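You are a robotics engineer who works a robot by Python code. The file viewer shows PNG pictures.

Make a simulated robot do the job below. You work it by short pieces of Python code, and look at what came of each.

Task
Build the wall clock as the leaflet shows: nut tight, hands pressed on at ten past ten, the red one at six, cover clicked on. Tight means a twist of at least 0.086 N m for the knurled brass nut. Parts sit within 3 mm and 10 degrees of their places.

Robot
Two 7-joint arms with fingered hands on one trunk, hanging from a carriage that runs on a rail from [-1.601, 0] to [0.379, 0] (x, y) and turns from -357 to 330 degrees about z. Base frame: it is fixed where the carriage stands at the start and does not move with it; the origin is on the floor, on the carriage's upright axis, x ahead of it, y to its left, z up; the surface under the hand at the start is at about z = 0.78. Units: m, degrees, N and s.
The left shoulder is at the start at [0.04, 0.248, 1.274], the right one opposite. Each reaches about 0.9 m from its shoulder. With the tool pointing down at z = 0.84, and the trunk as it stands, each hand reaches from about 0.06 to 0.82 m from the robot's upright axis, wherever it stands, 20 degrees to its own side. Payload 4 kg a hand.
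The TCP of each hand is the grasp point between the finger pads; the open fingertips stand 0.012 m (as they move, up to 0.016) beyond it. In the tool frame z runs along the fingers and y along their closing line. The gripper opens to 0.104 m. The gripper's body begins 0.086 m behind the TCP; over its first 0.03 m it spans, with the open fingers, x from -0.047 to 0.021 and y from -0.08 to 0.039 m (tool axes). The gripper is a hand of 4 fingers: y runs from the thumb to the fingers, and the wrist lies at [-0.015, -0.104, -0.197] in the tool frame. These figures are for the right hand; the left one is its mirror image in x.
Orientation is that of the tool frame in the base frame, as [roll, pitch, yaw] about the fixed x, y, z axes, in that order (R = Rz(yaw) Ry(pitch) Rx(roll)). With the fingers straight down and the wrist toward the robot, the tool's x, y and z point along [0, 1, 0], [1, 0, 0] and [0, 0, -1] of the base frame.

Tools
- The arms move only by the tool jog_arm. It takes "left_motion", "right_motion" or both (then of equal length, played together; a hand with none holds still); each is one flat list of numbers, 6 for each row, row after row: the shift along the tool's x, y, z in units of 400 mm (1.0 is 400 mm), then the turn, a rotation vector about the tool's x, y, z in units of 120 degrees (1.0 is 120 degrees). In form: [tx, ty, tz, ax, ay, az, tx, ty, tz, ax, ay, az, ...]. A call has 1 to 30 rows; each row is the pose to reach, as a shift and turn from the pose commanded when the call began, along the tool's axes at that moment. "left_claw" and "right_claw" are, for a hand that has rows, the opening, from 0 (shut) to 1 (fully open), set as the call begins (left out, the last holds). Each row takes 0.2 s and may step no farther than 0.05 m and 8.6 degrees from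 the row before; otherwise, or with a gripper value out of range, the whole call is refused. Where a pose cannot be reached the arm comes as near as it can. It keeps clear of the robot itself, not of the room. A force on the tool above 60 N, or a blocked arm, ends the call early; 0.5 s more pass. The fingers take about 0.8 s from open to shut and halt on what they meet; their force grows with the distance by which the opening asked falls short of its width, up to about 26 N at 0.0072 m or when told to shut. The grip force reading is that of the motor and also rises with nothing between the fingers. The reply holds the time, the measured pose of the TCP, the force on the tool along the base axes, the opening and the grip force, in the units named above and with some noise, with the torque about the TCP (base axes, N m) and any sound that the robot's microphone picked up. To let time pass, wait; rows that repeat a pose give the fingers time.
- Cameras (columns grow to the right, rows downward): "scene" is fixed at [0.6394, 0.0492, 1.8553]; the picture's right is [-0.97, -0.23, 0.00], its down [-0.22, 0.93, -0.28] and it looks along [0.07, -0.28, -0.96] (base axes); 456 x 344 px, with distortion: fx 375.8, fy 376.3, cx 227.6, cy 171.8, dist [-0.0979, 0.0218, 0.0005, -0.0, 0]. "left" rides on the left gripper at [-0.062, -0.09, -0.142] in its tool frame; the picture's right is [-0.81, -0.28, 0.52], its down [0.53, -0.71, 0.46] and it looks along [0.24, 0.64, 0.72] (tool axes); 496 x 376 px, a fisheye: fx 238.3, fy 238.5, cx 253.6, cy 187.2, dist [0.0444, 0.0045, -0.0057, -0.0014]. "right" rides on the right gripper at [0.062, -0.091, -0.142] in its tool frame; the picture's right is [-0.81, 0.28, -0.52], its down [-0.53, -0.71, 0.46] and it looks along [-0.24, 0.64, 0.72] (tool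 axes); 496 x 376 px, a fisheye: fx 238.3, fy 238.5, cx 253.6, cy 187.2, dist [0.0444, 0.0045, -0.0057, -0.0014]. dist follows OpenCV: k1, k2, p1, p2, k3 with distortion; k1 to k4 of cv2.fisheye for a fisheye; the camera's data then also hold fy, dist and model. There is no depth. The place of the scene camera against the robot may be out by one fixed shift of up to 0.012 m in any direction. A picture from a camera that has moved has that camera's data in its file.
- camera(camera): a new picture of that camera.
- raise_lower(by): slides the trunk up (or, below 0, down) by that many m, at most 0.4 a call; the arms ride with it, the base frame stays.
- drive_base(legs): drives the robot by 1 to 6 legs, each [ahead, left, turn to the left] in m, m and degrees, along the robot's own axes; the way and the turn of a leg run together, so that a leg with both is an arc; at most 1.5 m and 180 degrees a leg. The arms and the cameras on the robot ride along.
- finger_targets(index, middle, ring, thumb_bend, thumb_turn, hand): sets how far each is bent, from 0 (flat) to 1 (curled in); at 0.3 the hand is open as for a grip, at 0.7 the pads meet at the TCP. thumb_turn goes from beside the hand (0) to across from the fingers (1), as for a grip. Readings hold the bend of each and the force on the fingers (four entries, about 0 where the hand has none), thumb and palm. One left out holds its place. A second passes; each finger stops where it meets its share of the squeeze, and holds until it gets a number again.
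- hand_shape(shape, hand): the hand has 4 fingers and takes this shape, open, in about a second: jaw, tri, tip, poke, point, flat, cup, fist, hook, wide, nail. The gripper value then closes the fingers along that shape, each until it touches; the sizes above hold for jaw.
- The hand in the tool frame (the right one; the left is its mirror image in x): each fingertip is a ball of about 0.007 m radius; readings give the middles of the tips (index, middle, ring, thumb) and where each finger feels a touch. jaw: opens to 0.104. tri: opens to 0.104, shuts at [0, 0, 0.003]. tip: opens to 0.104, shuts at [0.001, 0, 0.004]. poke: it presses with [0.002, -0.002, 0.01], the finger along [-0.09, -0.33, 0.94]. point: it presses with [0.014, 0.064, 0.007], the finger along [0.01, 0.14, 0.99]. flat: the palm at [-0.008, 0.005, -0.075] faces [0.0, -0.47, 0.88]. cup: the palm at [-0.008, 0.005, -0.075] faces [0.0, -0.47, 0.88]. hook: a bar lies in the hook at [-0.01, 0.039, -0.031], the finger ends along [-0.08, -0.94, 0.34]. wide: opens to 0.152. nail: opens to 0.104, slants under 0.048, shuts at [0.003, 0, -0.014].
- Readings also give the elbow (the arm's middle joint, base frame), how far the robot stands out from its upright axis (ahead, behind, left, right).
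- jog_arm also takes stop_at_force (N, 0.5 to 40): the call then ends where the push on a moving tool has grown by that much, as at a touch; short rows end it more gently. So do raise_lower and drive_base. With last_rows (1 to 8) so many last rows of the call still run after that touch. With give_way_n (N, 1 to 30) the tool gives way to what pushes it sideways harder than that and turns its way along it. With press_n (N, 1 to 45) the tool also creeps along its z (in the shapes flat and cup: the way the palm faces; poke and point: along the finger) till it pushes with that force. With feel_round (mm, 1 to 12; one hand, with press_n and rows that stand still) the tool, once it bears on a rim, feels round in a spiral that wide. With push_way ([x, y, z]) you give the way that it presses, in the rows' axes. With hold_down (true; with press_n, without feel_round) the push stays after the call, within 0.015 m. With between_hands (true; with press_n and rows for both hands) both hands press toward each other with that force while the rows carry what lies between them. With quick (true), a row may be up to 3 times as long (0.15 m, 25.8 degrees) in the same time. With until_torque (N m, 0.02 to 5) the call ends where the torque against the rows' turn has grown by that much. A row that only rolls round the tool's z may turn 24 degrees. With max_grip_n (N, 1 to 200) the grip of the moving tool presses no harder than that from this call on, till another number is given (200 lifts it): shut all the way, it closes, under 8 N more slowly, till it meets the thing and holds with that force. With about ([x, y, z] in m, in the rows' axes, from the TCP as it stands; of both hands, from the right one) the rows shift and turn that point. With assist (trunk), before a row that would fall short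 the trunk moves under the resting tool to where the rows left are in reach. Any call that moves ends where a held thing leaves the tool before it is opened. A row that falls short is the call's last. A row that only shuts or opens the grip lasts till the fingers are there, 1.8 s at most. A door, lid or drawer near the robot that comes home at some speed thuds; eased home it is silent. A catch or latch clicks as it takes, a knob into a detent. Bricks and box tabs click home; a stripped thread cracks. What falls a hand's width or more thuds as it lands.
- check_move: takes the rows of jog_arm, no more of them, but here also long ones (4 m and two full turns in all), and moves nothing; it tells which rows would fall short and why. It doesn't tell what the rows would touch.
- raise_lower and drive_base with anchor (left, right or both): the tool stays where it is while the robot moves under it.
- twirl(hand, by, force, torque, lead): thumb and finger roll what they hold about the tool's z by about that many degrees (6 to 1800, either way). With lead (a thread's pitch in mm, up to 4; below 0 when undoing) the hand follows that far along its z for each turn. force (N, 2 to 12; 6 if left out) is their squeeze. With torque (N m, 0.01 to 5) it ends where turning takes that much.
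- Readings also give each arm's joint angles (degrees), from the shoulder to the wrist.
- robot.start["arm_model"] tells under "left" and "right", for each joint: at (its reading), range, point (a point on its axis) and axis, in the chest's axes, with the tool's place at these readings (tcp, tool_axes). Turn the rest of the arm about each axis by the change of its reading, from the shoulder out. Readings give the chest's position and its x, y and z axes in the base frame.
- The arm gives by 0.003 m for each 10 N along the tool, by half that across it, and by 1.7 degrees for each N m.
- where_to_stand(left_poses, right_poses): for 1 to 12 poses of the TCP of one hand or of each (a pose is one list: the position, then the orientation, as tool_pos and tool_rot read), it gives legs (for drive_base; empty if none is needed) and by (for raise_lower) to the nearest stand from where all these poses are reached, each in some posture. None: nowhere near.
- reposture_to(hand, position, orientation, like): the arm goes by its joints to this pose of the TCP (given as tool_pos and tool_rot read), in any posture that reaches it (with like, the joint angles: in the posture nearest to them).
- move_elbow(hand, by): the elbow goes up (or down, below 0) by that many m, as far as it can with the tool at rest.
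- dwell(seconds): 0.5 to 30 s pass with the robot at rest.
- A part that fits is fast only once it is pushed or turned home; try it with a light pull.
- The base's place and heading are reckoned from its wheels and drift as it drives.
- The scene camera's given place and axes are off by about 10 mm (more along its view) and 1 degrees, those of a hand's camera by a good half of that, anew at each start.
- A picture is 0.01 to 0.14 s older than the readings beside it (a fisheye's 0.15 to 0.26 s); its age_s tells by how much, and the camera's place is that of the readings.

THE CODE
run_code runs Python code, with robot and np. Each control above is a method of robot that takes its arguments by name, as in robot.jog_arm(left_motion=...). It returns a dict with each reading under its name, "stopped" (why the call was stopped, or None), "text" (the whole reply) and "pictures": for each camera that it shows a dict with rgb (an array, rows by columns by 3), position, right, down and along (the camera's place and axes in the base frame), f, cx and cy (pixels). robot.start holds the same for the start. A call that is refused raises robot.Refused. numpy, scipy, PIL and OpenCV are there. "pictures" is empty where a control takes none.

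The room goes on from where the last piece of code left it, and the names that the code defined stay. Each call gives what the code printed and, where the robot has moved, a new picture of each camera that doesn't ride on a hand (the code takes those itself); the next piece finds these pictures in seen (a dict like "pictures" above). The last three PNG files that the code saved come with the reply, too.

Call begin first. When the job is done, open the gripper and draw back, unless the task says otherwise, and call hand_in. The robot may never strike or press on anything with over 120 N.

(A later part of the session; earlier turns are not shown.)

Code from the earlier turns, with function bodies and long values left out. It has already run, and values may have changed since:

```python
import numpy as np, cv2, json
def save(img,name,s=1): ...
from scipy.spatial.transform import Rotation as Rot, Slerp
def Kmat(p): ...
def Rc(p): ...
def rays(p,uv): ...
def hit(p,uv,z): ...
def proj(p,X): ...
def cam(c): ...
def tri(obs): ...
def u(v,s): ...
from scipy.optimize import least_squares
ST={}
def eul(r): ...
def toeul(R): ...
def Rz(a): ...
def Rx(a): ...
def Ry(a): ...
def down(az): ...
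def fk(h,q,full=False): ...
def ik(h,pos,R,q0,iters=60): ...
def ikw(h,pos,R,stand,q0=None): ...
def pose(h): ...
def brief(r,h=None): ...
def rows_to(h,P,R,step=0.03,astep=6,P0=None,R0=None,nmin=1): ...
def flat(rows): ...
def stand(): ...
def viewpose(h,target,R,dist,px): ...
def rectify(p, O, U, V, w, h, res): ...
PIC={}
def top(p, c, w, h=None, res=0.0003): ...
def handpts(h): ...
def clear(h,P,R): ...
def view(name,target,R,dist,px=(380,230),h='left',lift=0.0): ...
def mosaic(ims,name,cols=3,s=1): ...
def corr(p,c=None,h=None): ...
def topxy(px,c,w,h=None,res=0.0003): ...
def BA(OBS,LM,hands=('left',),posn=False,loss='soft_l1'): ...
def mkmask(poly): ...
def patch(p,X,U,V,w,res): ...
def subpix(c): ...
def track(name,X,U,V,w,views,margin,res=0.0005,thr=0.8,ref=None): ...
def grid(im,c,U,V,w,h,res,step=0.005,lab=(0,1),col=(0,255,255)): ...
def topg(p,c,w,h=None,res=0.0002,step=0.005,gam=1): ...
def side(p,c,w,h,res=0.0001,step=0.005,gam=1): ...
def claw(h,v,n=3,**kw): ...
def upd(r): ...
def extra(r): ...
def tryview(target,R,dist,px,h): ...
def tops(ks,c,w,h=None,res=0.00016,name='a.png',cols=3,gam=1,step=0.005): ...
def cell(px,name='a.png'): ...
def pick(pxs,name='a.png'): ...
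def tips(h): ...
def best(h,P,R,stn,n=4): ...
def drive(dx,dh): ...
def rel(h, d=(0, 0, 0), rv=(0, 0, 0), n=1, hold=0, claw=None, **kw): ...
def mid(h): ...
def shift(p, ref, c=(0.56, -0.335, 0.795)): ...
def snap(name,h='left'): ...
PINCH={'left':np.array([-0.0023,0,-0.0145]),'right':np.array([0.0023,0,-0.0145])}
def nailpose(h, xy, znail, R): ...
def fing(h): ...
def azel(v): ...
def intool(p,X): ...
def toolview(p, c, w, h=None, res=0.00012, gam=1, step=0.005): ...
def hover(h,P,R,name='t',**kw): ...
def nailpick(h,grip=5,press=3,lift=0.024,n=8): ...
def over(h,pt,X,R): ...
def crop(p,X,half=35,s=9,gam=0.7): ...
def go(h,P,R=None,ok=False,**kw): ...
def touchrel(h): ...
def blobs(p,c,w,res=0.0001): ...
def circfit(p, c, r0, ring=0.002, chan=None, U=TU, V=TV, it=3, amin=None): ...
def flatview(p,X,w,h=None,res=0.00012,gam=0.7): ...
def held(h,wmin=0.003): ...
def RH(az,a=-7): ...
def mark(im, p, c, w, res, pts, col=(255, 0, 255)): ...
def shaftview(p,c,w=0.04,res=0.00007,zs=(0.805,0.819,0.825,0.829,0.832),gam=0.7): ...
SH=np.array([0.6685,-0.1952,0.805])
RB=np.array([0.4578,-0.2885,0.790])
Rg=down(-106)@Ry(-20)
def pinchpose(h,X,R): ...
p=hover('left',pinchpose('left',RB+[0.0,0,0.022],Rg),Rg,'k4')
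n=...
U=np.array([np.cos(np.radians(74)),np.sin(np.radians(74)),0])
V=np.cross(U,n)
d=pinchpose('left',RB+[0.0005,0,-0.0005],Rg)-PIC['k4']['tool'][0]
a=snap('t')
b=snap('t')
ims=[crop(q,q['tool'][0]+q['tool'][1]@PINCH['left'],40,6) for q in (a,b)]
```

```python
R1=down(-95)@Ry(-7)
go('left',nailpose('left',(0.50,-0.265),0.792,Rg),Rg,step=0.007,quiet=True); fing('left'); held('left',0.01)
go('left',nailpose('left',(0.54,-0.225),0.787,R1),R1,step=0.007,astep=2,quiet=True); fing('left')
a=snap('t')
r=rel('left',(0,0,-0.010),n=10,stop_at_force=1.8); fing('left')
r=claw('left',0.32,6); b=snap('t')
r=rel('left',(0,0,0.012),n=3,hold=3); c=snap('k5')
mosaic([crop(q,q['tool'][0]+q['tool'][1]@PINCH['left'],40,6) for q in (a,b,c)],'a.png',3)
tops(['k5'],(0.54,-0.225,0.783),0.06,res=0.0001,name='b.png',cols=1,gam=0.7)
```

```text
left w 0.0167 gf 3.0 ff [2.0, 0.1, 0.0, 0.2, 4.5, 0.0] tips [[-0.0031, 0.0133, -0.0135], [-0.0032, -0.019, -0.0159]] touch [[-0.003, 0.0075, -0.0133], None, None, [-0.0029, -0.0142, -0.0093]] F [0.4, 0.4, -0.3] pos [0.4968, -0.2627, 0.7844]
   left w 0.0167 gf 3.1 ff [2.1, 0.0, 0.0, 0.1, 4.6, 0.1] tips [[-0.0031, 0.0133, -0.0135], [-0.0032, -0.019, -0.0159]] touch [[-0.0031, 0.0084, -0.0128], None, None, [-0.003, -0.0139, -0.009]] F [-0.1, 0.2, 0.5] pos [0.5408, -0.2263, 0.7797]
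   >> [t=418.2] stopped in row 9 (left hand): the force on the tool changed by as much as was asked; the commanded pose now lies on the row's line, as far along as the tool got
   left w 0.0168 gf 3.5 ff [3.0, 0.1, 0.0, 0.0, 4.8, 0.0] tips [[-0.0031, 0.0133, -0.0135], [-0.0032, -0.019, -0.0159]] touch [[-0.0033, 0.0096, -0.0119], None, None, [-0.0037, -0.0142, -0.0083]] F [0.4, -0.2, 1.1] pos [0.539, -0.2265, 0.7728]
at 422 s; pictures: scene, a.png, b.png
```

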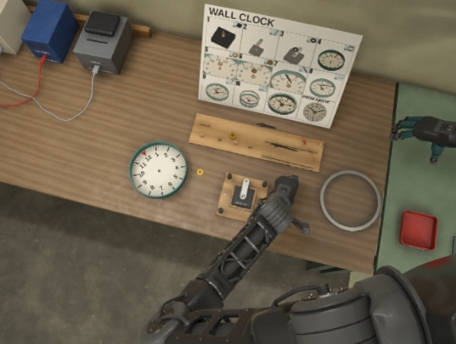

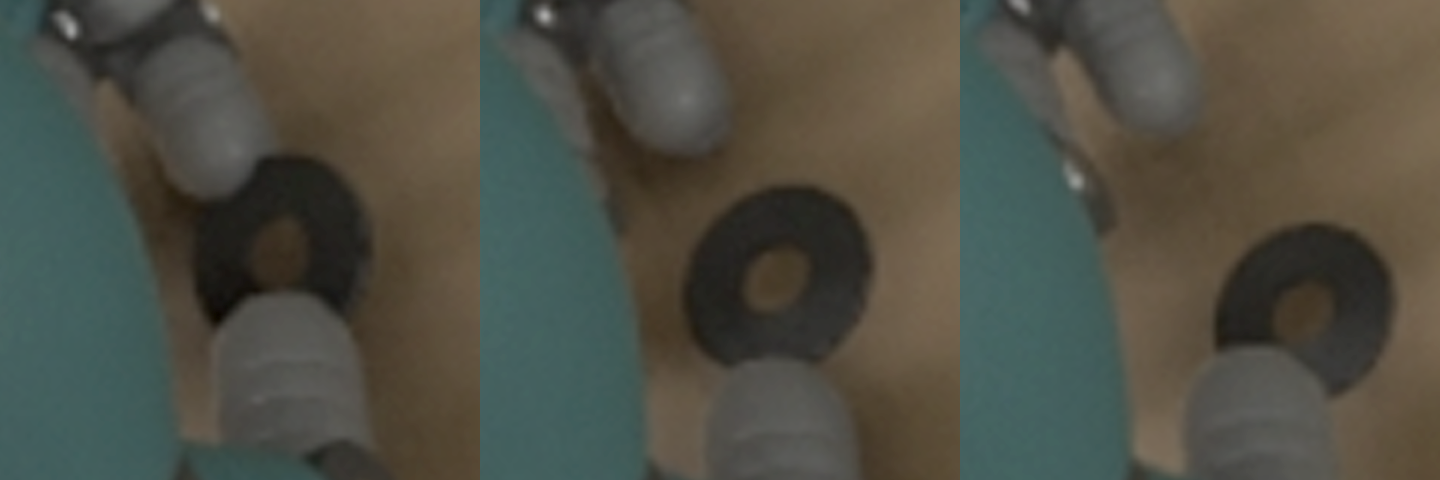

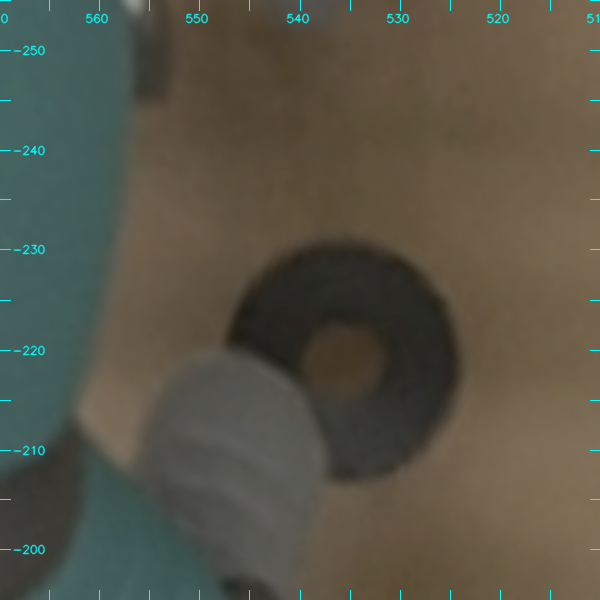

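```python
p=PIC['k5']
c,r0,e=circfit(p,(0.5355,-0.219,0.782),0.012,amin=(-150,80)); print(c,r0,e)
Rg=RH(-90)
def grabpose(h,xy,znail,R,gx=-0.002):
    s=1 if h=='left' else -1
    return np.array([xy[0],xy[1],znail])-R@np.array([s*gx,0,-0.0075])
p=hover('left',grabpose('left',c,0.786,Rg),Rg,claw=0.33)
c2,r0,e=circfit(p,c,0.012,amin=(-170,30)); print(c2,r0,e)
d=grabpose('left',c2,0.7815,Rg)-p['tool'][0]; print(d)
rel('left',d,n=3)
p=nailpick('left',grip=4,lift=0.008)
def around(p,w=0.05,dz=0.009,res=0.0001,gam=0.6):
    P,R=p['tool']; c=P+R@np.array([-0.002 if p['hand']=='left' else 0.002,0,-dz]); return topg(p,c,w,res=res,gam=gam)
mosaic([around(PIC['shut']),around(p)],'a.png',2); print(p['tool'][0])
```

```text
[ 0.5361 -0.2193  0.782 ] 0.012089875589757191 0.1509210769530732
[ 0.5365 -0.22    0.782 ] 0.012067965500924096 0.1517849648763614
[ 0.0011 -0.0011 -0.0056]
   left w 0.0347 gf 0.1 ff [0.1, 0.0, 0.0, 0.1, 2.9, 0.0] tips [[-0.0017, 0.024, -0.0134], [-0.0017, -0.0247, -0.016]] touch [None, None, None, [0.0035, -0.0281, -0.0082]] F [0.17, 0.72, 2.77] pos [0.5371, -0.2207, 0.7733]
   left w 0.0168 gf 3.7 ff [5.6, 0.0, 0.0, 0.0, 7.3, 0.0] tips [[-0.0026, 0.0154, -0.0125], [-0.0028, -0.0184, -0.0148]] touch [[0.0015, 0.01, -0.0077], None, None, [0.002, -0.0132, -0.0074]] F [0.06, 1.15, 3.58] pos [0.5369, -0.2198, 0.7726]
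   left w 0.016 gf 4.1 ff [4.3, 0.0, 0.1, 0.0, 4.3, 0.0] tips [[-0.0026, 0.0154, -0.0125], [-0.0032, -0.0184, -0.0146]] touch [[0.001, 0.0097, -0.0078], None, None, [0.0011, -0.013, -0.0067]] F [-0.15, 0.09, 0.14] pos [0.5366, -0.2208, 0.7828]
[ 0.5363 -0.2206  0.782 ]
at 428 s; pictures: scene, a.png
```

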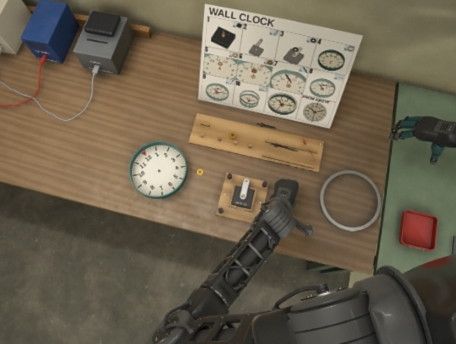

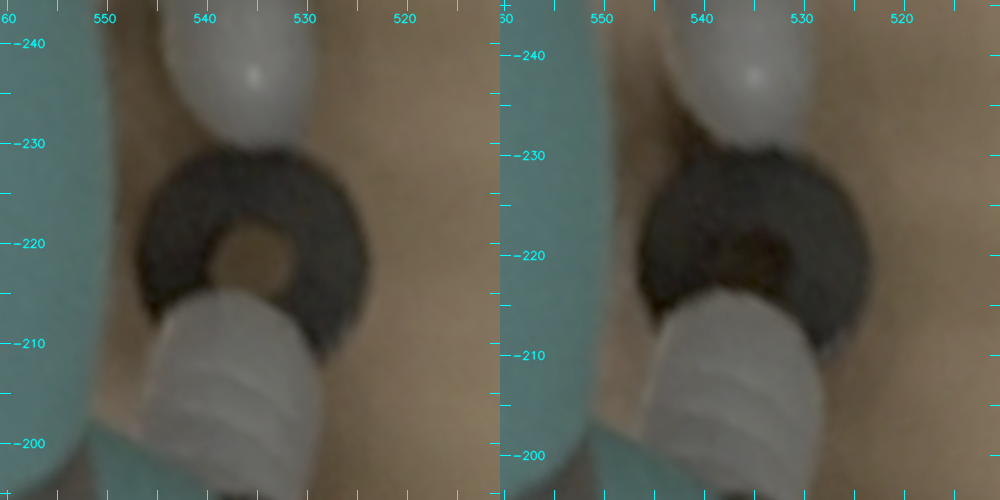

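```python
p=PIC['lifted']; P=p['tool'][0]
c,r0,e=circfit(p,(0.535,-0.219,P[2]+0.0085),0.012,amin=(-200,40)); off=c-P; print(c,r0,e,off)
go('left',(0.54,-0.215,0.83),Rg,step=0.007,quiet=True); held('left',0.012)
p=hover('left',np.array([SH[0],SH[1],0.838])-off,Rg,'k6',step=0.008); fing('left'); print(ST['left_joint angles'])
def edgefit(p,A,B,n,span=0.0025,sign=1,N=25):
    # offset along n of a straight edge that runs from A to B
    A=np.array(A,float);B=np.array(B,float);n=np.array(n,float)
    s=np.linspace(-span,span,51); X=A+np.linspace(0,1,N)[:,None,None]*(B-A)+s[None,:,None]*n
    uv=proj(p,X.reshape(-1,3)).reshape(N,51,2).astype(np.float32)
    S=cv2.remap(cv2.cvtColor(p['rgb'],cv2.COLOR_RGB2GRAY).astype(np.float32),uv[...,0],uv[...,1],cv2.INTER_CUBIC).mean(0)
    G=np.gradient(S)*sign; j=G[1:-1].argmax()+1
    return s[j]+0.5*(G[j-1]-G[j+1])/(G[j-1]-2*G[j]+G[j+1])*(s[1]-s[0])
c=p['tool'][0]+off; print(c)
mosaic([shaftview(p,c),topg(p,SH,0.072,res=0.000126,gam=0.7)],'a.png',2)
```

```text
[ 0.5353 -0.2197  0.7905] 0.012041326567769328 0.15250768135690718 [-0.001   0.0009  0.0085]
   left w 0.0173 gf 4.1 ff [4.2, 0.1, 0.1, 0.1, 4.2, 0.1] tips [[-0.0026, 0.0154, -0.0125], [-0.0022, -0.0178, -0.0146]] touch [[0.0024, 0.0098, -0.0081], None, None, [0.0009, -0.0134, -0.0075]] F [-0.18, -0.07, 0.35] pos [0.671, -0.1959, 0.8282]
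[3.3, 67.0, -52.9, 109.7, 30.2, -21.7, 31.8]
[ 0.6705 -0.1944  0.837 ]
at 434 s; pictures: scene, a.png
```

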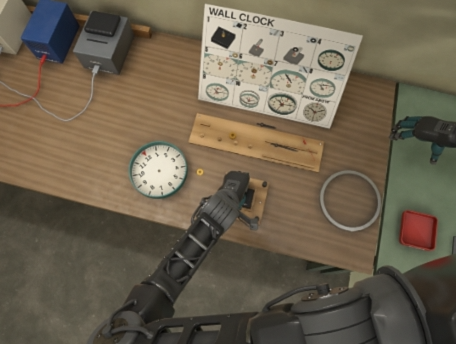

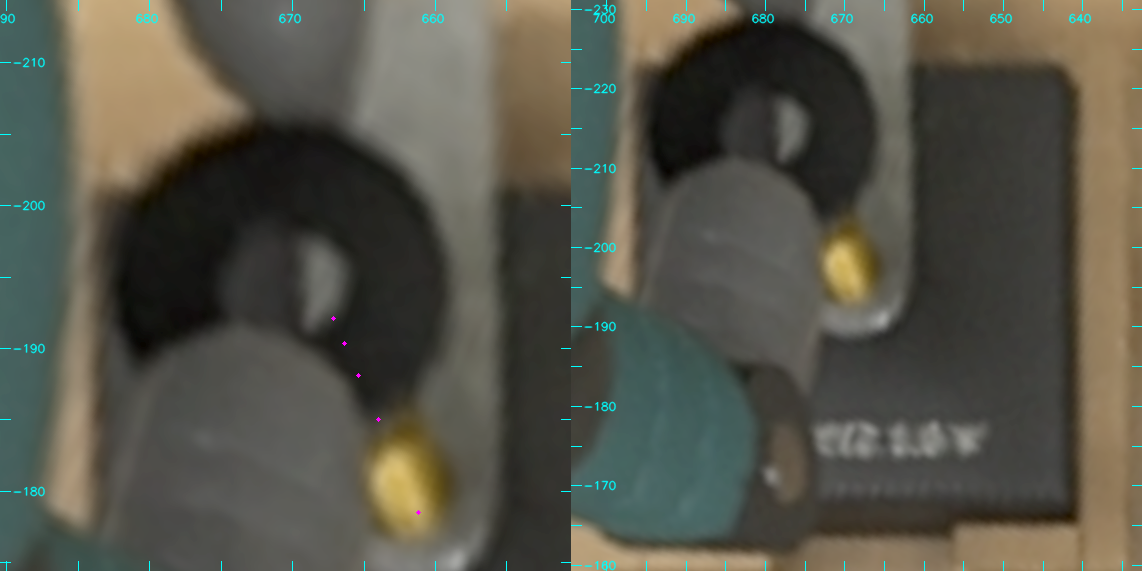

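```python
ims=[]
for d in [(-0.0016,-0.0008,-0.003),(0,0,-0.006),(0,0,-0.004)]:
    r=rel('left',d,n=4,hold=3); fing('left'); p=snap('t'); c=p['tool'][0]+off; print(c); ims.append(shaftview(p,c,0.03,0.000065))
    if r['stopped']: break
mosaic(ims,'a.png',3)
```

```text
left w 0.0173 gf 3.8 ff [4.2, 0.1, 0.0, 0.0, 4.3, 0.1] tips [[-0.0026, 0.0154, -0.0125], [-0.0022, -0.0178, -0.0146]] touch [[0.0017, 0.01, -0.0087], None, None, [0.001, -0.0127, -0.0079]] F [-0.39, -0.27, -0.14] pos [0.6695, -0.1963, 0.8255]
[ 0.6686 -0.1951  0.8341]
   left w 0.0173 gf 4.0 ff [4.2, 0.1, 0.0, 0.1, 4.2, 0.0] tips [[-0.0026, 0.0154, -0.0125], [-0.0022, -0.0178, -0.0146]] touch [[0.0015, 0.0102, -0.0082], None, None, [0.0011, -0.0134, -0.0087]] F [-0.07, 0.04, -0.51] pos [0.6684, -0.1968, 0.8194]
[ 0.6674 -0.1963  0.8282]
   left w 0.0173 gf 4.4 ff [4.2, 0.0, 0.0, 0.0, 4.3, 0.0] tips [[-0.0026, 0.0154, -0.0125], [-0.0022, -0.0178, -0.0146]] touch [[0.0019, 0.0107, -0.0084], None, None, [0.0007, -0.0135, -0.0079]] F [-0.24, -0.12, 0.25] pos [0.6677, -0.197, 0.8157]
[ 0.667  -0.1963  0.825 ]
at 439 s; pictures: scene, a.png
```

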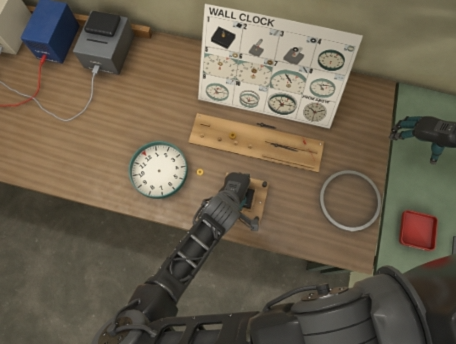

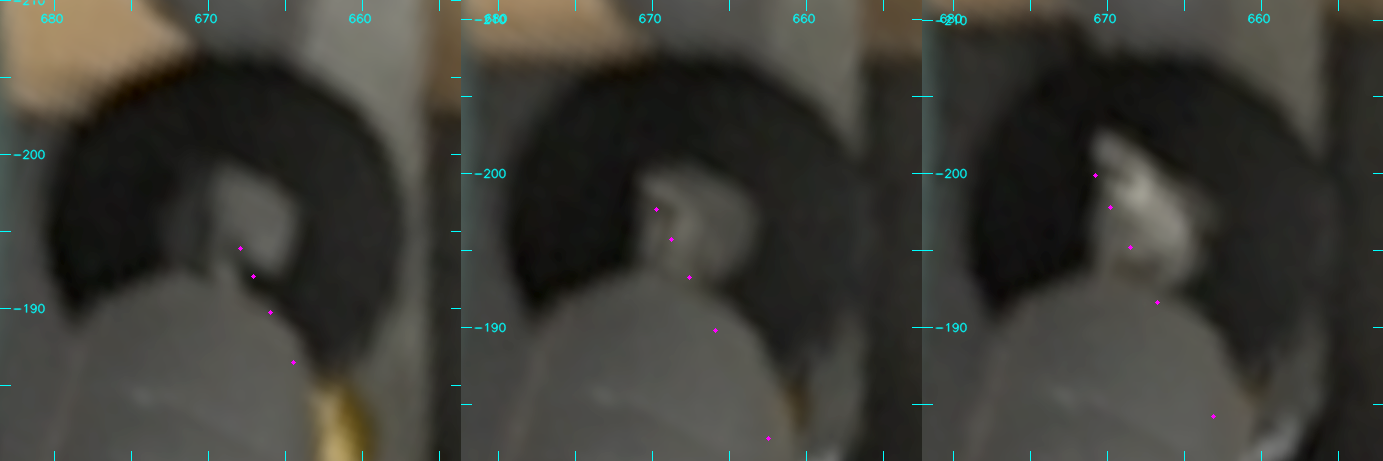

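```python
ims=[]
for d in [(0.0006,0,-0.003),(0,0,-0.003),(0,0,-0.003)]:
    r=rel('left',d,n=4,hold=3); fing('left'); p=snap('t'); c=p['tool'][0]+off; print(c); ims.append(shaftview(p,c,0.03,0.000065))
    if r['stopped']: break
mosaic(ims,'a.png',3)
```

```text
left w 0.0173 gf 4.3 ff [4.2, 0.0, 0.0, 0.0, 4.2, 0.0] tips [[-0.0026, 0.0154, -0.0125], [-0.0022, -0.0178, -0.0146]] touch [[0.0023, 0.0099, -0.0079], None, None, [0.0005, -0.0127, -0.0087]] F [0.22, -0.14, -0.18] pos [0.6693, -0.1966, 0.8133]
[ 0.6687 -0.1951  0.822 ]
   left w 0.0173 gf 3.5 ff [4.3, 0.0, 0.0, 0.1, 4.4, 0.0] tips [[-0.0026, 0.0154, -0.0125], [-0.0022, -0.0178, -0.0146]] touch [[0.0026, 0.0104, -0.0078], None, None, [0.001, -0.0127, -0.0074]] F [0.27, -0.16, -0.02] pos [0.6689, -0.1971, 0.8101]
[ 0.6684 -0.1962  0.8188]
   left w 0.0173 gf 4.3 ff [4.3, 0.0, 0.1, 0.0, 4.4, 0.1] tips [[-0.0026, 0.0154, -0.0125], [-0.0022, -0.0178, -0.0146]] touch [[0.0019, 0.0099, -0.0083], None, None, [0.0011, -0.0134, -0.0087]] F [-0.11, -0.03, -0.04] pos [0.6687, -0.1963, 0.8075]
[ 0.668  -0.1958  0.8153]
at 443 s; pictures: scene, a.png
```

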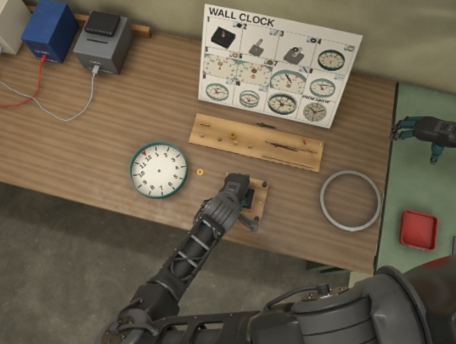

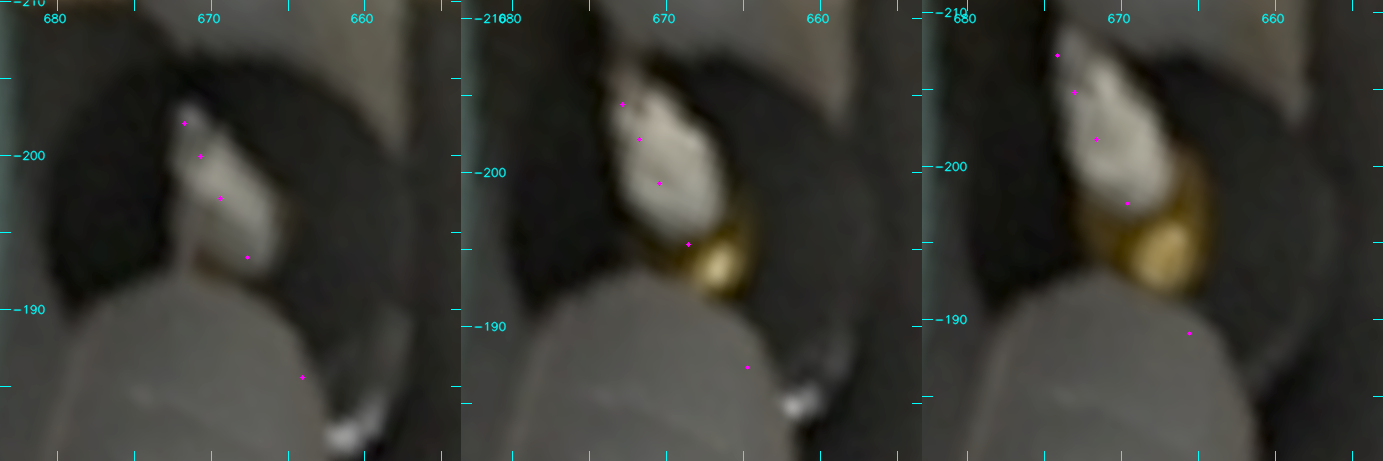

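```python
r=rel('left',(0,0,-0.012),n=14,stop_at_force=2.0); fing('left')
r=upd(robot.dwell(seconds=0.5)); fing('left'); p=snap('t'); print(p['tool'][0]+off)
r=rel('left',(0,0,0.001),n=2,hold=3,claw=0.30); fing('left')
r=rel('left',(0,0,0.04),n=6)
view('k7',SH,down(-100),0.21,(370,230))
go('left',(0.80,-0.2,0.90),down(-90),quiet=True)
DC=np.array([0.9305,-0.218,0.783])
view('k8',DC,down(-90),0.29,(375,220))
view('k9',DC,down(-140),0.29,(365,200))
tops(['k7'],SH+[0,-0.012,0.003],0.09,res=0.00016,gam=0.7,cols=1)
tops(['k8','k9'],DC,0.22,res=0.00032,name='b.png',cols=2,step=0.01)
```

```text
>> [t=445.6] stopped in row 10 (left hand): the force on the tool changed by as much as was asked; the commanded pose now lies on the row's line, as far along as the tool got
   left w 0.0175 gf 3.6 ff [5.5, 0.1, 0.0, 0.1, 4.6, 0.0] tips [[-0.0032, 0.0147, -0.0143], [-0.0025, -0.0185, -0.0149]] touch [[0.0008, 0.0101, -0.0081], None, None, [0.0003, -0.0128, -0.0081]] F [0.1, 0.1, 0.7] pos [0.6698, -0.1972, 0.7999]
   left w 0.0175 gf 3.8 ff [5.3, 0.0, 0.0, 0.1, 4.7, 0.0] tips [[-0.0032, 0.0147, -0.0143], [-0.0025, -0.0185, -0.0149]] touch [[0.0009, 0.01, -0.009], None, None, [0.001, -0.0125, -0.0078]] F [0.0, 0.1, 0.73] pos [0.6698, -0.1973, 0.7999]
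[ 0.6687 -0.1964  0.8088]
   left w 0.0305 gf 0.0 ff [0.0, 0.0, 0.1, 0.0, 0.1, 0.0] tips [[-0.002, 0.0225, -0.0138], [-0.0018, -0.024, -0.0149]] touch None F [-0.09, -0.3, -0.07] pos [0.6689, -0.1972, 0.8014]
k7 [ 0.74   -0.2322  0.8611] (0.059, 0.156) 0.0 40
k8 [ 1.0239 -0.2109  0.9117] (0.11, 1) 0.0 55
k9 [ 1.0157 -0.2713  0.9017] (0.1, 1) 0.054 23
skip
Traceback (most recent call last):
  File "code65", line 12, in <module>
    tops(['k8','k9'],DC,0.22,res=0.00032,name='b.png',cols=2,step=0.01)
    ~~~~^^^^^^^^^^^^^^^^^^^^^^^^^^^^^^^^^^^^^^^^^^^^^^^^^^^^^^^^^^^^^^^
  File "code28", line 5, in tops
    ps=[PIC[k] if isinstance(k,str) else k for k in ks]
        ~~~^^^
KeyError: 'k9'
at 455 s; pictures: scene, a.png
```

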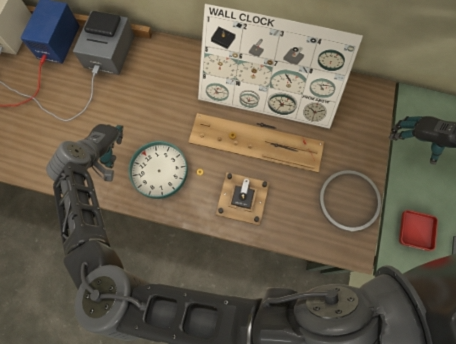

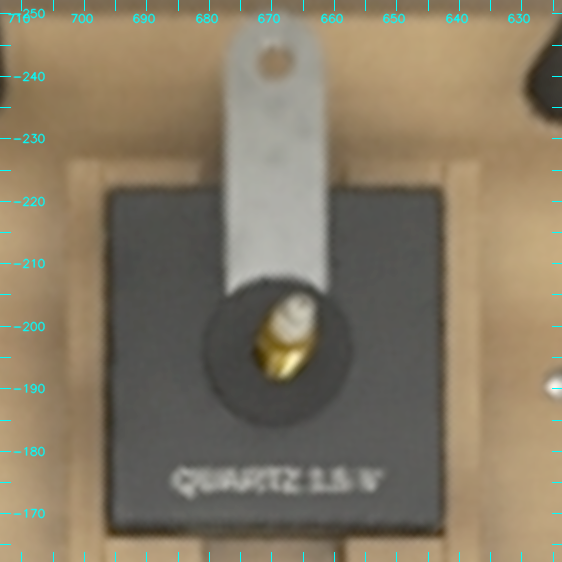

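```python
view('k9',DC,down(-30),0.28,(365,170))
view('k10',DC,down(-60)@Rx(-20),0.30,(370,150))
ks=[k for k in ['k8','k9','k10'] if k in PIC]
tops(ks,DC,0.24,res=0.00046,name='b.png',cols=3,step=0.01)
tops(ks,DC+[0,0,0.03],0.24,res=0.00046,name='a.png',cols=3,step=0.01)
for k in ks: print(circfit(PIC[k],DC,0.0042),PIC[k]['position'])
```

```text
k9 [ 0.9428 -0.0953  0.8771] (0.075, 0.373) 0.0 43
k10 [ 0.9954 -0.0626  0.851 ] (0.027, 0.468) 0.0773 0
skip
(array([ 0.9299, -0.218 ,  0.783 ]), np.float64(0.004145495068865169), 0.12063455620911548) [ 0.9624 -0.1221  1.0505]
(array([ 0.93  , -0.2185,  0.783 ]), np.float64(0.004118774609039589), 0.12383523026414424) [ 0.8369 -0.1007  1.018 ]
at 458 s; pictures: scene, b.png, a.png
```

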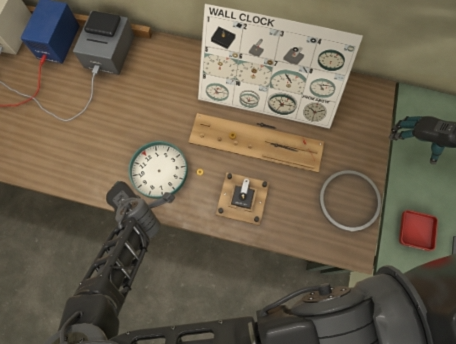

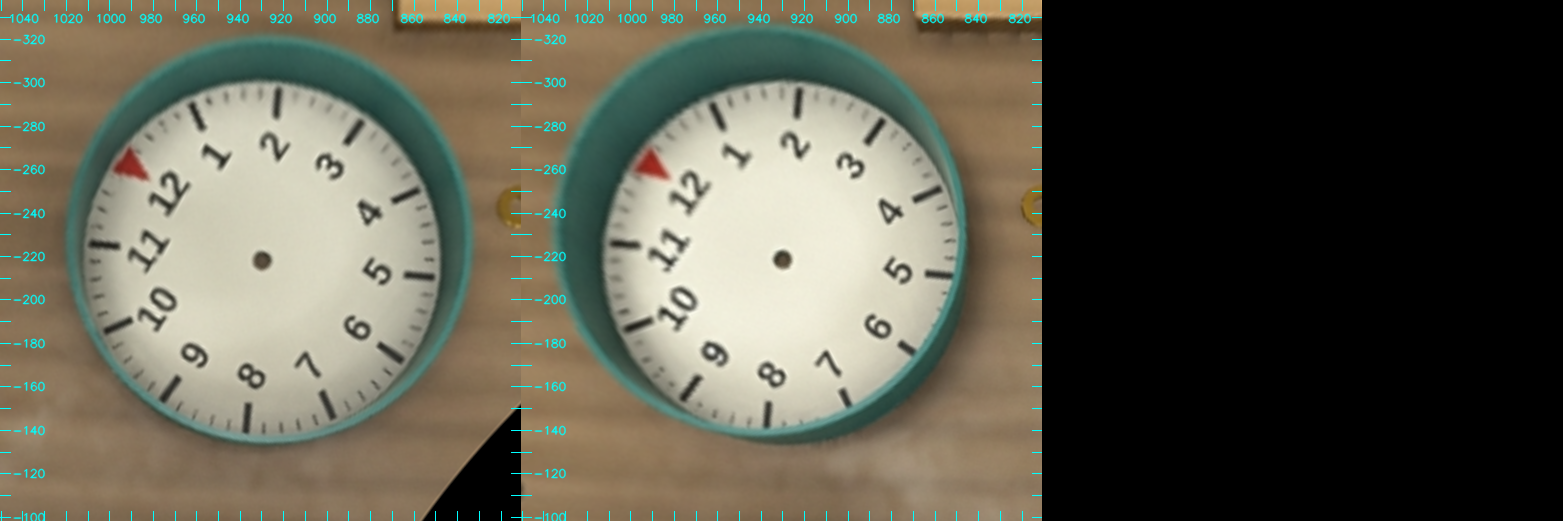

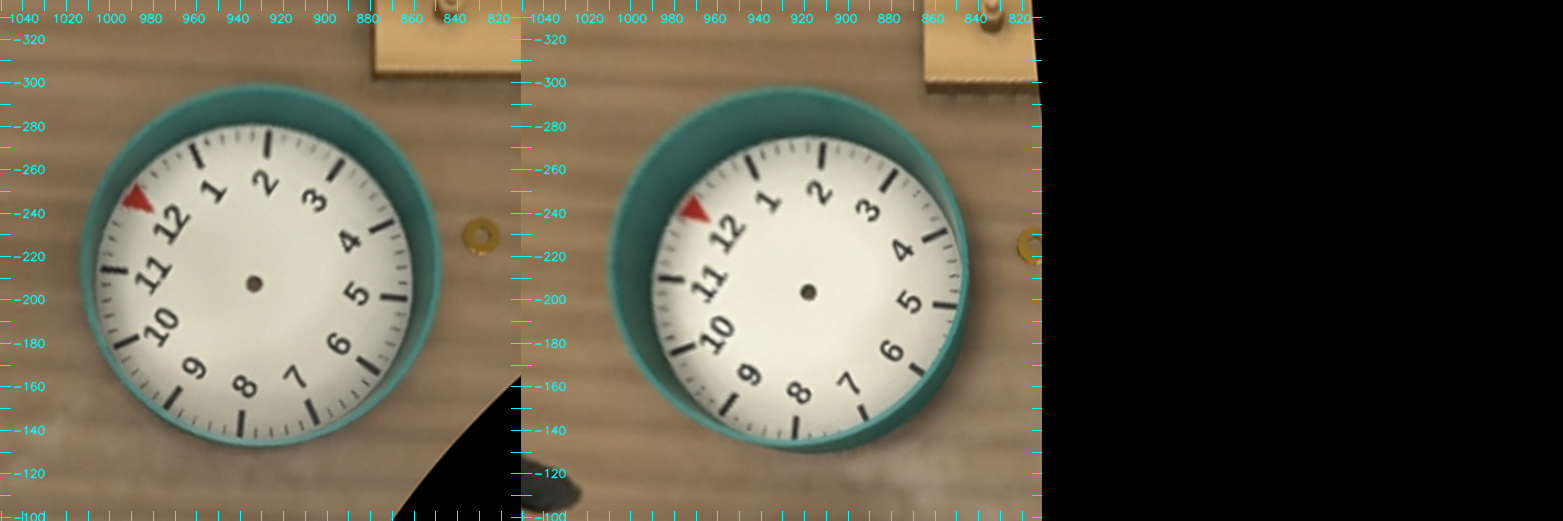

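```python
DC=np.array([0.930,-0.2182,0.783])
def unit(az): return np.array([np.cos(np.radians(az)),np.sin(np.radians(az)),0])
# angle of the dial from its hour ticks
def dialangle(p,c,guess):
    a=np.arange(0,360,0.25); rr=np.linspace(0.068,0.076,6)
    X=np.array(c)+rr[None,:,None]*np.stack([np.cos(np.radians(a)),np.sin(np.radians(a)),0*a],1)[:,None,:]
    uv=proj(p,X.reshape(-1,3)).reshape(len(a),6,2).astype(np.float32)
    S=cv2.remap(cv2.cvtColor(p['rgb'],cv2.COLOR_RGB2GRAY).astype(np.float32),uv[...,0],uv[...,1],cv2.INTER_LINEAR).mean(1)
    from scipy.ndimage import median_filter
    S=np.clip(median_filter(S,41,mode='wrap')-S,0,None)
    f=S.reshape(12,-1).sum(0); k=np.arange(len(f))*0.25; j=f.argmax(); dd=(k-k[j]+15)%30-15; w=np.clip(f-f.max()*0.5,0,None)
    a0=k[j]+(w*dd).sum()/w.sum()
    return guess+((a0-guess+15)%30-15)
A12=np.mean([dialangle(PIC[k],DC,-35) for k in ['k8','k9']]); print([dialangle(PIC[k],DC,-35) for k in ['k8','k9']])
r=upd(robot.hand_shape(shape='jaw',hand='left'))
azg=-50; Rg=down(azg)
G=DC+0.0835*unit(azg); G[2]=0.7965
JAW=np.array([0.002,0,0.0035])
go('left',G-Rg@JAW+[0,0,0.07],Rg,claw=0.22,quiet=True)
p=hover('left',G-Rg@JAW+[0,0,0.03],Rg,'k11',max_grip_n=20); fing('left'); print(ST['left_fingertips'],ST['left_joint angles'])
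print(circfit(p,DC,0.0042))
save(p['rgb'],'a.png',2)
```

```text
[np.float64(-35.598735212334844), np.float64(-35.593897541686715)]
   left w 0.0222 gf 0.0 ff [0.0, 0.0, 0.0, 0.0, 0.0, 0.0] tips [[-0.0066, 0.0183, 0.0042], [-0.0004, -0.0199, 0.0037]] touch None F [-0.34, 0.45, -0.07] pos [0.9828, -0.2838, 0.8323]
[[-0.0066, 0.0183, 0.0042], [0.0112, 0.0179, 0.0036], [0.0276, 0.0191, -0.0001], [-0.0004, -0.0199, 0.0037]] [35.2, 54.3, -61.4, 63.3, 45.9, -27.4, 37.3]
(array([ 0.9306, -0.218 ,  0.783 ]), np.float64(0.004316112269026482), 0.09854506369438167)
at 462 s; pictures: scene, a.png
```

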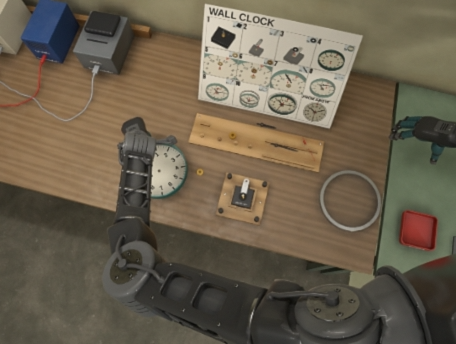

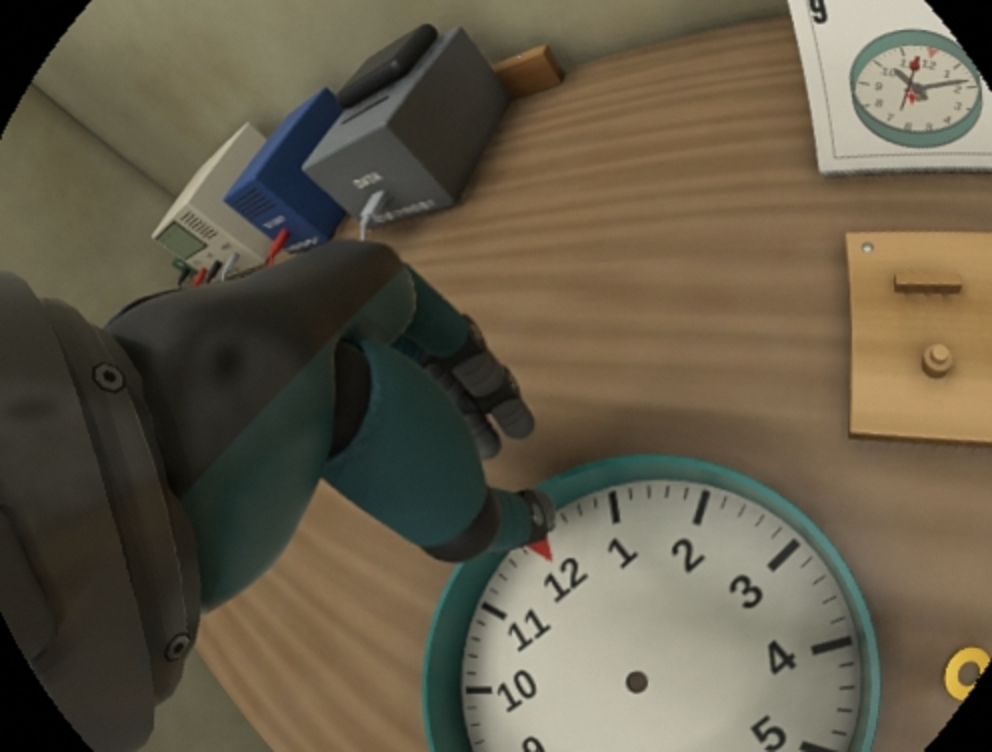

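```python
RES=0.0004
def hp(im):
    g=cv2.cvtColor(im,cv2.COLOR_RGB2GRAY).astype(np.float32); return cv2.GaussianBlur(g,(0,0),1.0)
DP=[0.052*unit(-30*i) for i in range(12)]+[0.071*unit(-30*i) for i in range(12)]
DW=[0.024]*12+[0.013]*12
def mktemplates(p,c,a):
    R=Rz(a); return [hp(rectify(p,c+R@q,R[:,0],R[:,1],w,w,RES)) for q,w in zip(DP,DW)]
DT=mktemplates(PIC['k8'],np.array([0.9299,-0.218,0.783]),-35.6)
def dialpose(p,c,R,margins=(0.006,0.002),mode='6',verbose=True,thr=0.8):
    c=np.array(c,float); R=np.array(R,float)
    for mg in margins:
        Q=[];UV=[]
        for q,w,T in zip(DP,DW,DT):
            X=c+R@q; uv=proj(p,X)[0]
            if not(6<uv[0]<490 and 6<uv[1]<370 and np.hypot(uv[0]-254,uv[1]-187)<258): continue
            n=T.shape[0]+2*int(mg/RES); S=hp(rectify(p,X,R[:,0],R[:,1],n*RES+1e-7,n*RES+1e-7,RES))
            o,mx=subpix(cv2.matchTemplate(S,T,cv2.TM_CCOEFF_NORMED))
            if mx>thr: Q.append(q); UV.append(proj(p,X+R[:,0]*o[0]*RES+R[:,1]*o[1]*RES)[0])
        if len(Q)<4: print('dial: only',len(Q)); return None
        Q=np.array(Q);UV=np.array(UV)
        def un(x):
            rv=x[3:] if mode=='6' else ([0,0,x[5]] if mode=='4' else [0,0,0])
            return c+x[:3],Rot.from_rotvec(rv).as_matrix()@R
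        def f(x):
            cc,RR=un(x); return np.r_[(proj(p,cc+Q@RR.T)-UV).ravel(),x[3:]*0.01]
        s=least_squares(f,np.zeros(6),loss='soft_l1',f_scale=0.3,x_scale=0.01); c,R=un(s.x)
    if verbose: print('dial n',len(Q),'rms %.2f'%np.sqrt((s.fun[:-3]**2).mean()),'c',c,'az12 %.1f'%azel(R[:,0])[0],'normal tilt(deg)',np.degrees(R[:2,2]).round(2))
    return c,R
for k in ['k8','k9','k11','d3','rc3']: dialpose(PIC[k],DC,Rz(-35.6))
d=G-Rg@JAW-PIC['k11']['tool'][0]+[0.0006,0.0002,0]
r=rel('left',d*[1,1,0]+[0,0,-0.012],n=3)
r=rel('left',(0,0,d[2]+0.012),n=10,stop_at_force=3); fing('left')
r=claw('left',0.0,8,max_grip_n=20); fing('left')
p=snap('k12'); D=dialpose(p,DC,Rz(-35.6)); print(p['tool'][0])
r=rel('left',(0,0,0.02),n=6,hold=4); fing('left')
p=snap('k13'); D=dialpose(p,D[0]+[0,0,0.015],D[1],margins=(0.008,0.004,0.002)); print(p['tool'][0])
mosaic([PIC['k12']['rgb'],p['rgb']],'a.png',2,1.5)
```

```text
dial n 24 rms 0.05 c [ 0.9298 -0.218   0.7831] az12 -35.6 normal tilt(deg) [-0.   -0.03]
dial n 24 rms 0.17 c [ 0.93   -0.2185  0.7831] az12 -35.5 normal tilt(deg) [-0.   -0.42]
dial n 14 rms 0.10 c [ 0.9306 -0.218   0.7834] az12 -35.6 normal tilt(deg) [-0.08 -0.52]
dial n 16 rms 0.09 c [ 0.9303 -0.2182  0.7829] az12 -35.6 normal tilt(deg) [ 0.08 -0.19]
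dial n 12 rms 0.16 c [ 0.9303 -0.2168  0.7829] az12 -35.2 normal tilt(deg) [-0.03 -0.6 ]
   left w 0.0222 gf 0.1 ff [0.0, 0.1, 0.0, 0.0, 0.0, 0.0] tips [[-0.0066, 0.0183, 0.0042], [-0.0004, -0.0199, 0.0037]] touch None F [-0.5, -0.7, -0.1] pos [0.9833, -0.2832, 0.7996]
   left w 0.0 gf 19.7 ff [12.7, 3.5, 1.0, 0.0, 16.9, 0.1] tips [[-0.0073, 0.004, 0.0042], [0.0006, -0.0067, 0.0017]] touch [[-0.0054, -0.0009, 0.0042], [0.0117, -0.0029, 0.004], [0.0249, -0.0061, -0.0006], [0.0014, -0.0017, 0.0019]] F [0.03, 0.07, 0.09] pos [0.9832, -0.2833, 0.7997]
dial n 14 rms 0.10 c [ 0.9247 -0.2232  0.7844] az12 -30.1 normal tilt(deg) [ 0.03 -0.45]
[ 0.9839 -0.2836  0.7995]
   left w 0.0 gf 20.2 ff [13.4, 4.1, 1.6, 0.1, 18.0, 0.0] tips [[-0.0064, 0.0035, 0.0043], [0.0002, -0.0081, 0.0015]] touch [[-0.005, -0.0012, 0.0047], [0.0104, -0.0008, 0.0033], [0.0251, -0.0053, 0.0016], [-0.0001, -0.003, 0.0021]] F [0.2, -0.25, -0.82] pos [0.9845, -0.2846, 0.8185]
dial n 14 rms 0.10 c [ 0.9299 -0.2217  0.7941] az12 -34.0 normal tilt(deg) [-4.72  4.35]
[ 0.9844 -0.2843  0.8189]
at 470 s; pictures: scene, a.png
```

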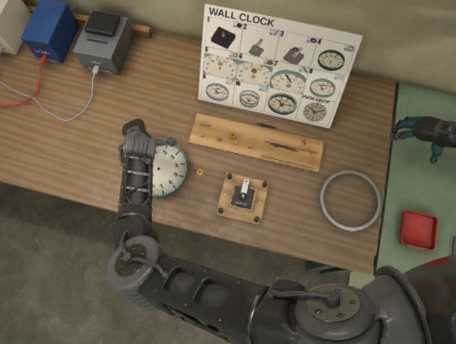

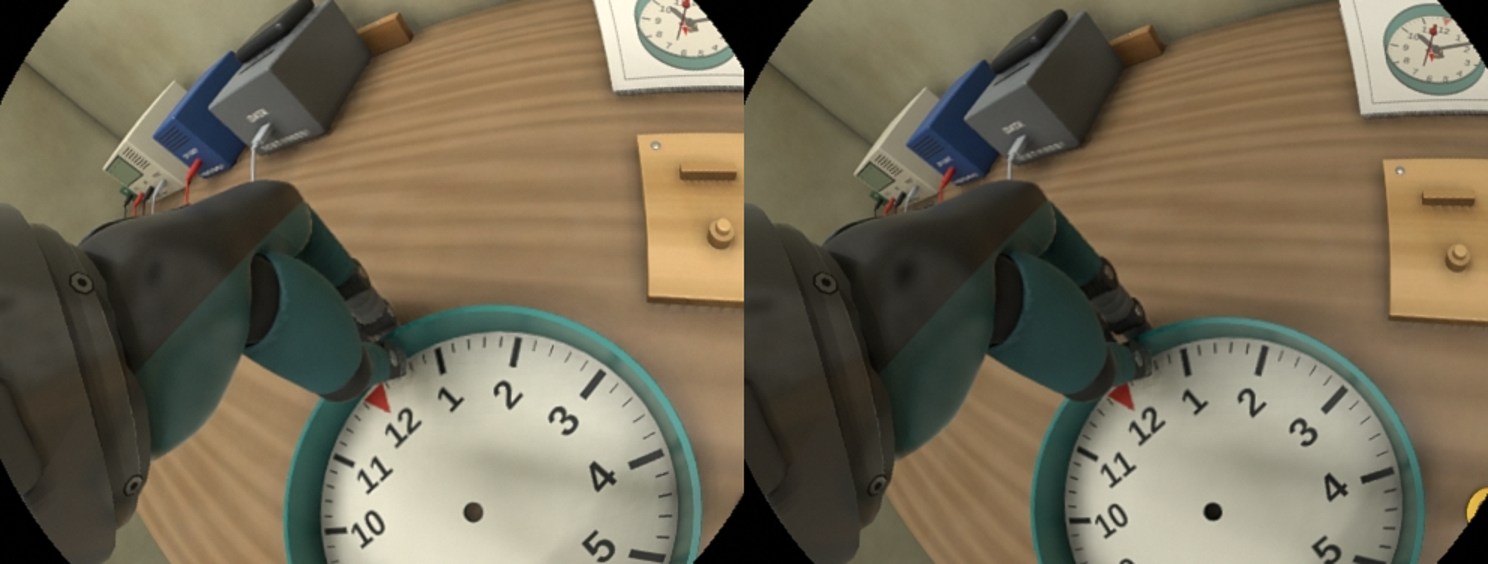

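```python
def dial_in_hand(name='t',verbose=True,margins=(0.008,0.004,0.002)):
    global DIH
    p=snap(name); P,R=p['tool']
    D=dialpose(p,P+R@DIH[0],R@DIH[1],margins=margins,verbose=verbose)
    DIH=(R.T@(D[0]-P),R.T@D[1]); return p,D
P,R=p['tool']; DIH=(R.T@(D[0]-P),R.T@D[1])
for i in range(3):
    r=rel('left',(0,0,0.008),n=4,hold=4); fing('left')
    p,D=dial_in_hand(); print('lowest edge',D[0][2]-0.003-0.085*np.hypot(*D[1][:2,2]))
```

```text
left w 0.0 gf 19.7 ff [14.3, 4.0, 1.2, 0.0, 18.6, 0.0] tips [[-0.0049, 0.0033, 0.0044], [0.0002, -0.0081, 0.0015]] touch [[-0.0046, -0.0011, 0.0056], [0.0112, -0.0017, 0.0036], [0.025, -0.006, 0.0006], [0.0001, -0.0025, 0.0016]] F [0.0, 0.16, -0.77] pos [0.9835, -0.2842, 0.826]
dial n 15 rms 0.19 c [ 0.9289 -0.2235  0.7968] az12 -32.1 normal tilt(deg) [-8.1   5.22]
lowest edge 0.7795566453705863
   left w 0.0 gf 20.1 ff [14.8, 4.1, 1.1, 0.0, 19.5, 0.1] tips [[-0.0061, 0.0027, 0.0039], [0.0004, -0.0075, 0.0028]] touch [[-0.0052, -0.0012, 0.0054], [0.0111, -0.002, 0.0038], [0.025, -0.0065, 0.0019], [0.0, -0.0028, 0.0023]] F [-0.03, -0.04, -1.01] pos [0.9849, -0.2849, 0.8327]
dial n 15 rms 0.15 c [ 0.9323 -0.2241  0.8006] az12 -33.4 normal tilt(deg) [-9.14  8.28]
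lowest edge 0.7793532455402205
   left w 0.0 gf 20.1 ff [15.0, 3.7, 0.9, 0.0, 19.6, 0.1] tips [[-0.0061, 0.0027, 0.0039], [0.0004, -0.0075, 0.0028]] touch [[-0.0047, -0.0017, 0.0045], [0.0096, -0.0025, 0.0039], [0.0249, -0.0053, 0.001], [0.0002, -0.0039, 0.0014]] F [0.0, -0.07, -1.2] pos [0.9841, -0.2838, 0.8418]
dial n 15 rms 0.15 c [ 0.9327 -0.2222  0.808 ] az12 -34.2 normal tilt(deg) [-9.94  8.77]
lowest edge 0.7853621262481748
at 475 s; pictures: scene
```

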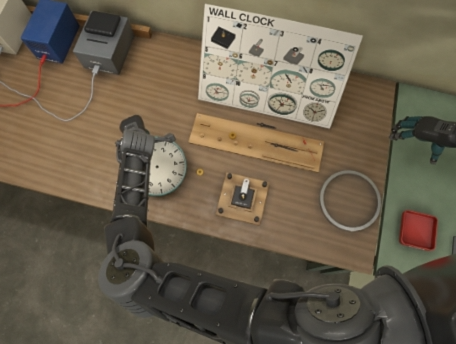

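```python
def dial_to(c,a12,**kw):
    Rd=Rz(a12); Rt=Rd@DIH[1].T; Pt=np.array(c)-Rt@DIH[0]
    return go('left',Pt,Rt,quiet=True,**kw)
r=claw('left',0.0,4,max_grip_n=25); fing('left'); p,D=dial_in_hand()
dial_to((0.932,-0.222,0.815),-34,step=0.004,astep=1.2); fing('left'); p,D=dial_in_hand()
for i in range(3):
    upd(robot.dwell(seconds=3)); p,D=dial_in_hand()
fing('left'); print(ST['left_joint angles'],DIH[0])
```

```text
left w 0.0 gf 24.9 ff [16.1, 5.0, 0.8, 0.0, 21.7, 0.1] tips [[-0.0061, 0.0027, 0.0039], [0.0004, -0.0075, 0.0028]] touch [[-0.0044, -0.0008, 0.0054], [0.0099, -0.0029, 0.0043], [0.0241, -0.0063, 0.0005], [-0.0003, -0.0033, 0.0025]] F [0.13, 0.12, -0.94] pos [0.9841, -0.2838, 0.8418]
dial n 15 rms 0.11 c [ 0.9325 -0.2222  0.8083] az12 -34.2 normal tilt(deg) [-9.67  8.73]
   left w 0.0 gf 24.8 ff [17.2, 4.9, 1.0, 0.1, 22.6, 0.0] tips [[-0.006, 0.001, 0.0035], [0.0004, -0.0075, 0.0028]] touch [[-0.0044, -0.0012, 0.0046], [0.0088, -0.0024, 0.0035], [0.0259, -0.0043, 0.0022], [-0.0014, -0.0043, 0.0019]] F [0.7, 0.1, -1.3] pos [0.9886, -0.2879, 0.8315]
dial n 15 rms 0.28 c [ 0.9329 -0.2216  0.8155] az12 -34.8 normal tilt(deg) [0.44 0.84]
dial n 15 rms 0.22 c [ 0.9342 -0.2213  0.8125] az12 -35.5 normal tilt(deg) [-0.54  2.85]
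dial n 16 rms 0.21 c [ 0.9339 -0.2217  0.8124] az12 -35.3 normal tilt(deg) [-0.96  2.7 ]
dial n 16 rms 0.17 c [ 0.9331 -0.2224  0.8123] az12 -34.4 normal tilt(deg) [-2.18  1.52]
   left w 0.0 gf 25.2 ff [17.7, 4.7, 0.6, 0.0, 22.9, 0.0] tips [[-0.006, 0.001, 0.0035], [-0.0007, -0.0083, 0.0023]] touch [[-0.0057, -0.0011, 0.0054], [0.0101, -0.0018, 0.0049], [0.0251, -0.0059, 0.0005], [-0.0008, -0.004, 0.0012]] F [0.05, 0.17, -0.98] pos [0.9888, -0.2877, 0.8315]
[44.5, 46.5, -63.4, 46.3, 70.1, -39.6, 11.9] [ 0.     -0.0791  0.0375]
at 488 s; pictures: scene
```

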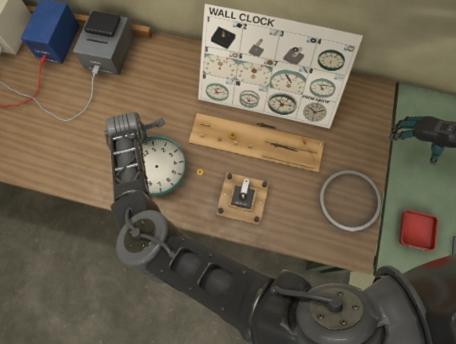

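```python
for i in range(5):
    upd(robot.dwell(seconds=0.7)); p,D=dial_in_hand()
dial_to((0.925,-0.215,0.85),-40,step=0.005,astep=1.5); fing('left'); p,D=dial_in_hand()
dial_to((0.82,-0.20,0.852),-65,step=0.007,astep=1.5); fing('left'); p,D=dial_in_hand(); print(ST['left_joint angles'])
```

```text
dial n 16 rms 0.17 c [ 0.9331 -0.2223  0.8123] az12 -34.4 normal tilt(deg) [-2.31  1.47]
dial n 16 rms 0.17 c [ 0.9337 -0.2219  0.8123] az12 -35.0 normal tilt(deg) [-2.14  1.61]
dial n 16 rms 0.17 c [ 0.9331 -0.2223  0.8123] az12 -34.4 normal tilt(deg) [-2.49  1.34]
dial n 16 rms 0.17 c [ 0.9331 -0.2223  0.8121] az12 -34.4 normal tilt(deg) [-2.62  1.34]
dial n 16 rms 0.17 c [ 0.9332 -0.2222  0.8121] az12 -34.5 normal tilt(deg) [-2.73  1.31]
   left w 0.0 gf 24.8 ff [17.1, 3.8, 1.3, 0.0, 22.0, 0.0] tips [[-0.0057, 0.0025, 0.0038], [-0.0015, -0.0063, 0.0018]] touch [[-0.0051, -0.0006, 0.0052], [0.0102, -0.0023, 0.0045], [0.0253, -0.0071, 0.0], [-0.0011, -0.0032, 0.002]] F [-0.2, 0.0, -0.1] pos [0.9765, -0.2866, 0.8639]
dial n 16 rms 0.16 c [ 0.9257 -0.2161  0.8496] az12 -39.3 normal tilt(deg) [-0.22 -0.87]
   left w 0.0 gf 25.5 ff [17.0, 4.0, 1.7, 0.0, 22.6, 0.0] tips [[-0.0058, 0.0022, 0.0043], [-0.0001, -0.0066, 0.0027]] touch [[-0.0052, -0.0019, 0.0044], [0.0099, -0.0021, 0.0042], [0.0246, -0.0057, -0.0002], [0.0002, -0.0034, 0.0008]] F [-0.1, -1.0, -1.1] pos [0.8346, -0.283, 0.8676]
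dial n 16 rms 0.15 c [ 0.8206 -0.1982  0.8521] az12 -66.5 normal tilt(deg) [1.22 1.08]
[39.4, 58.6, -66.0, 82.1, 70.2, -44.6, 3.8]
at 498 s; pictures: scene
```

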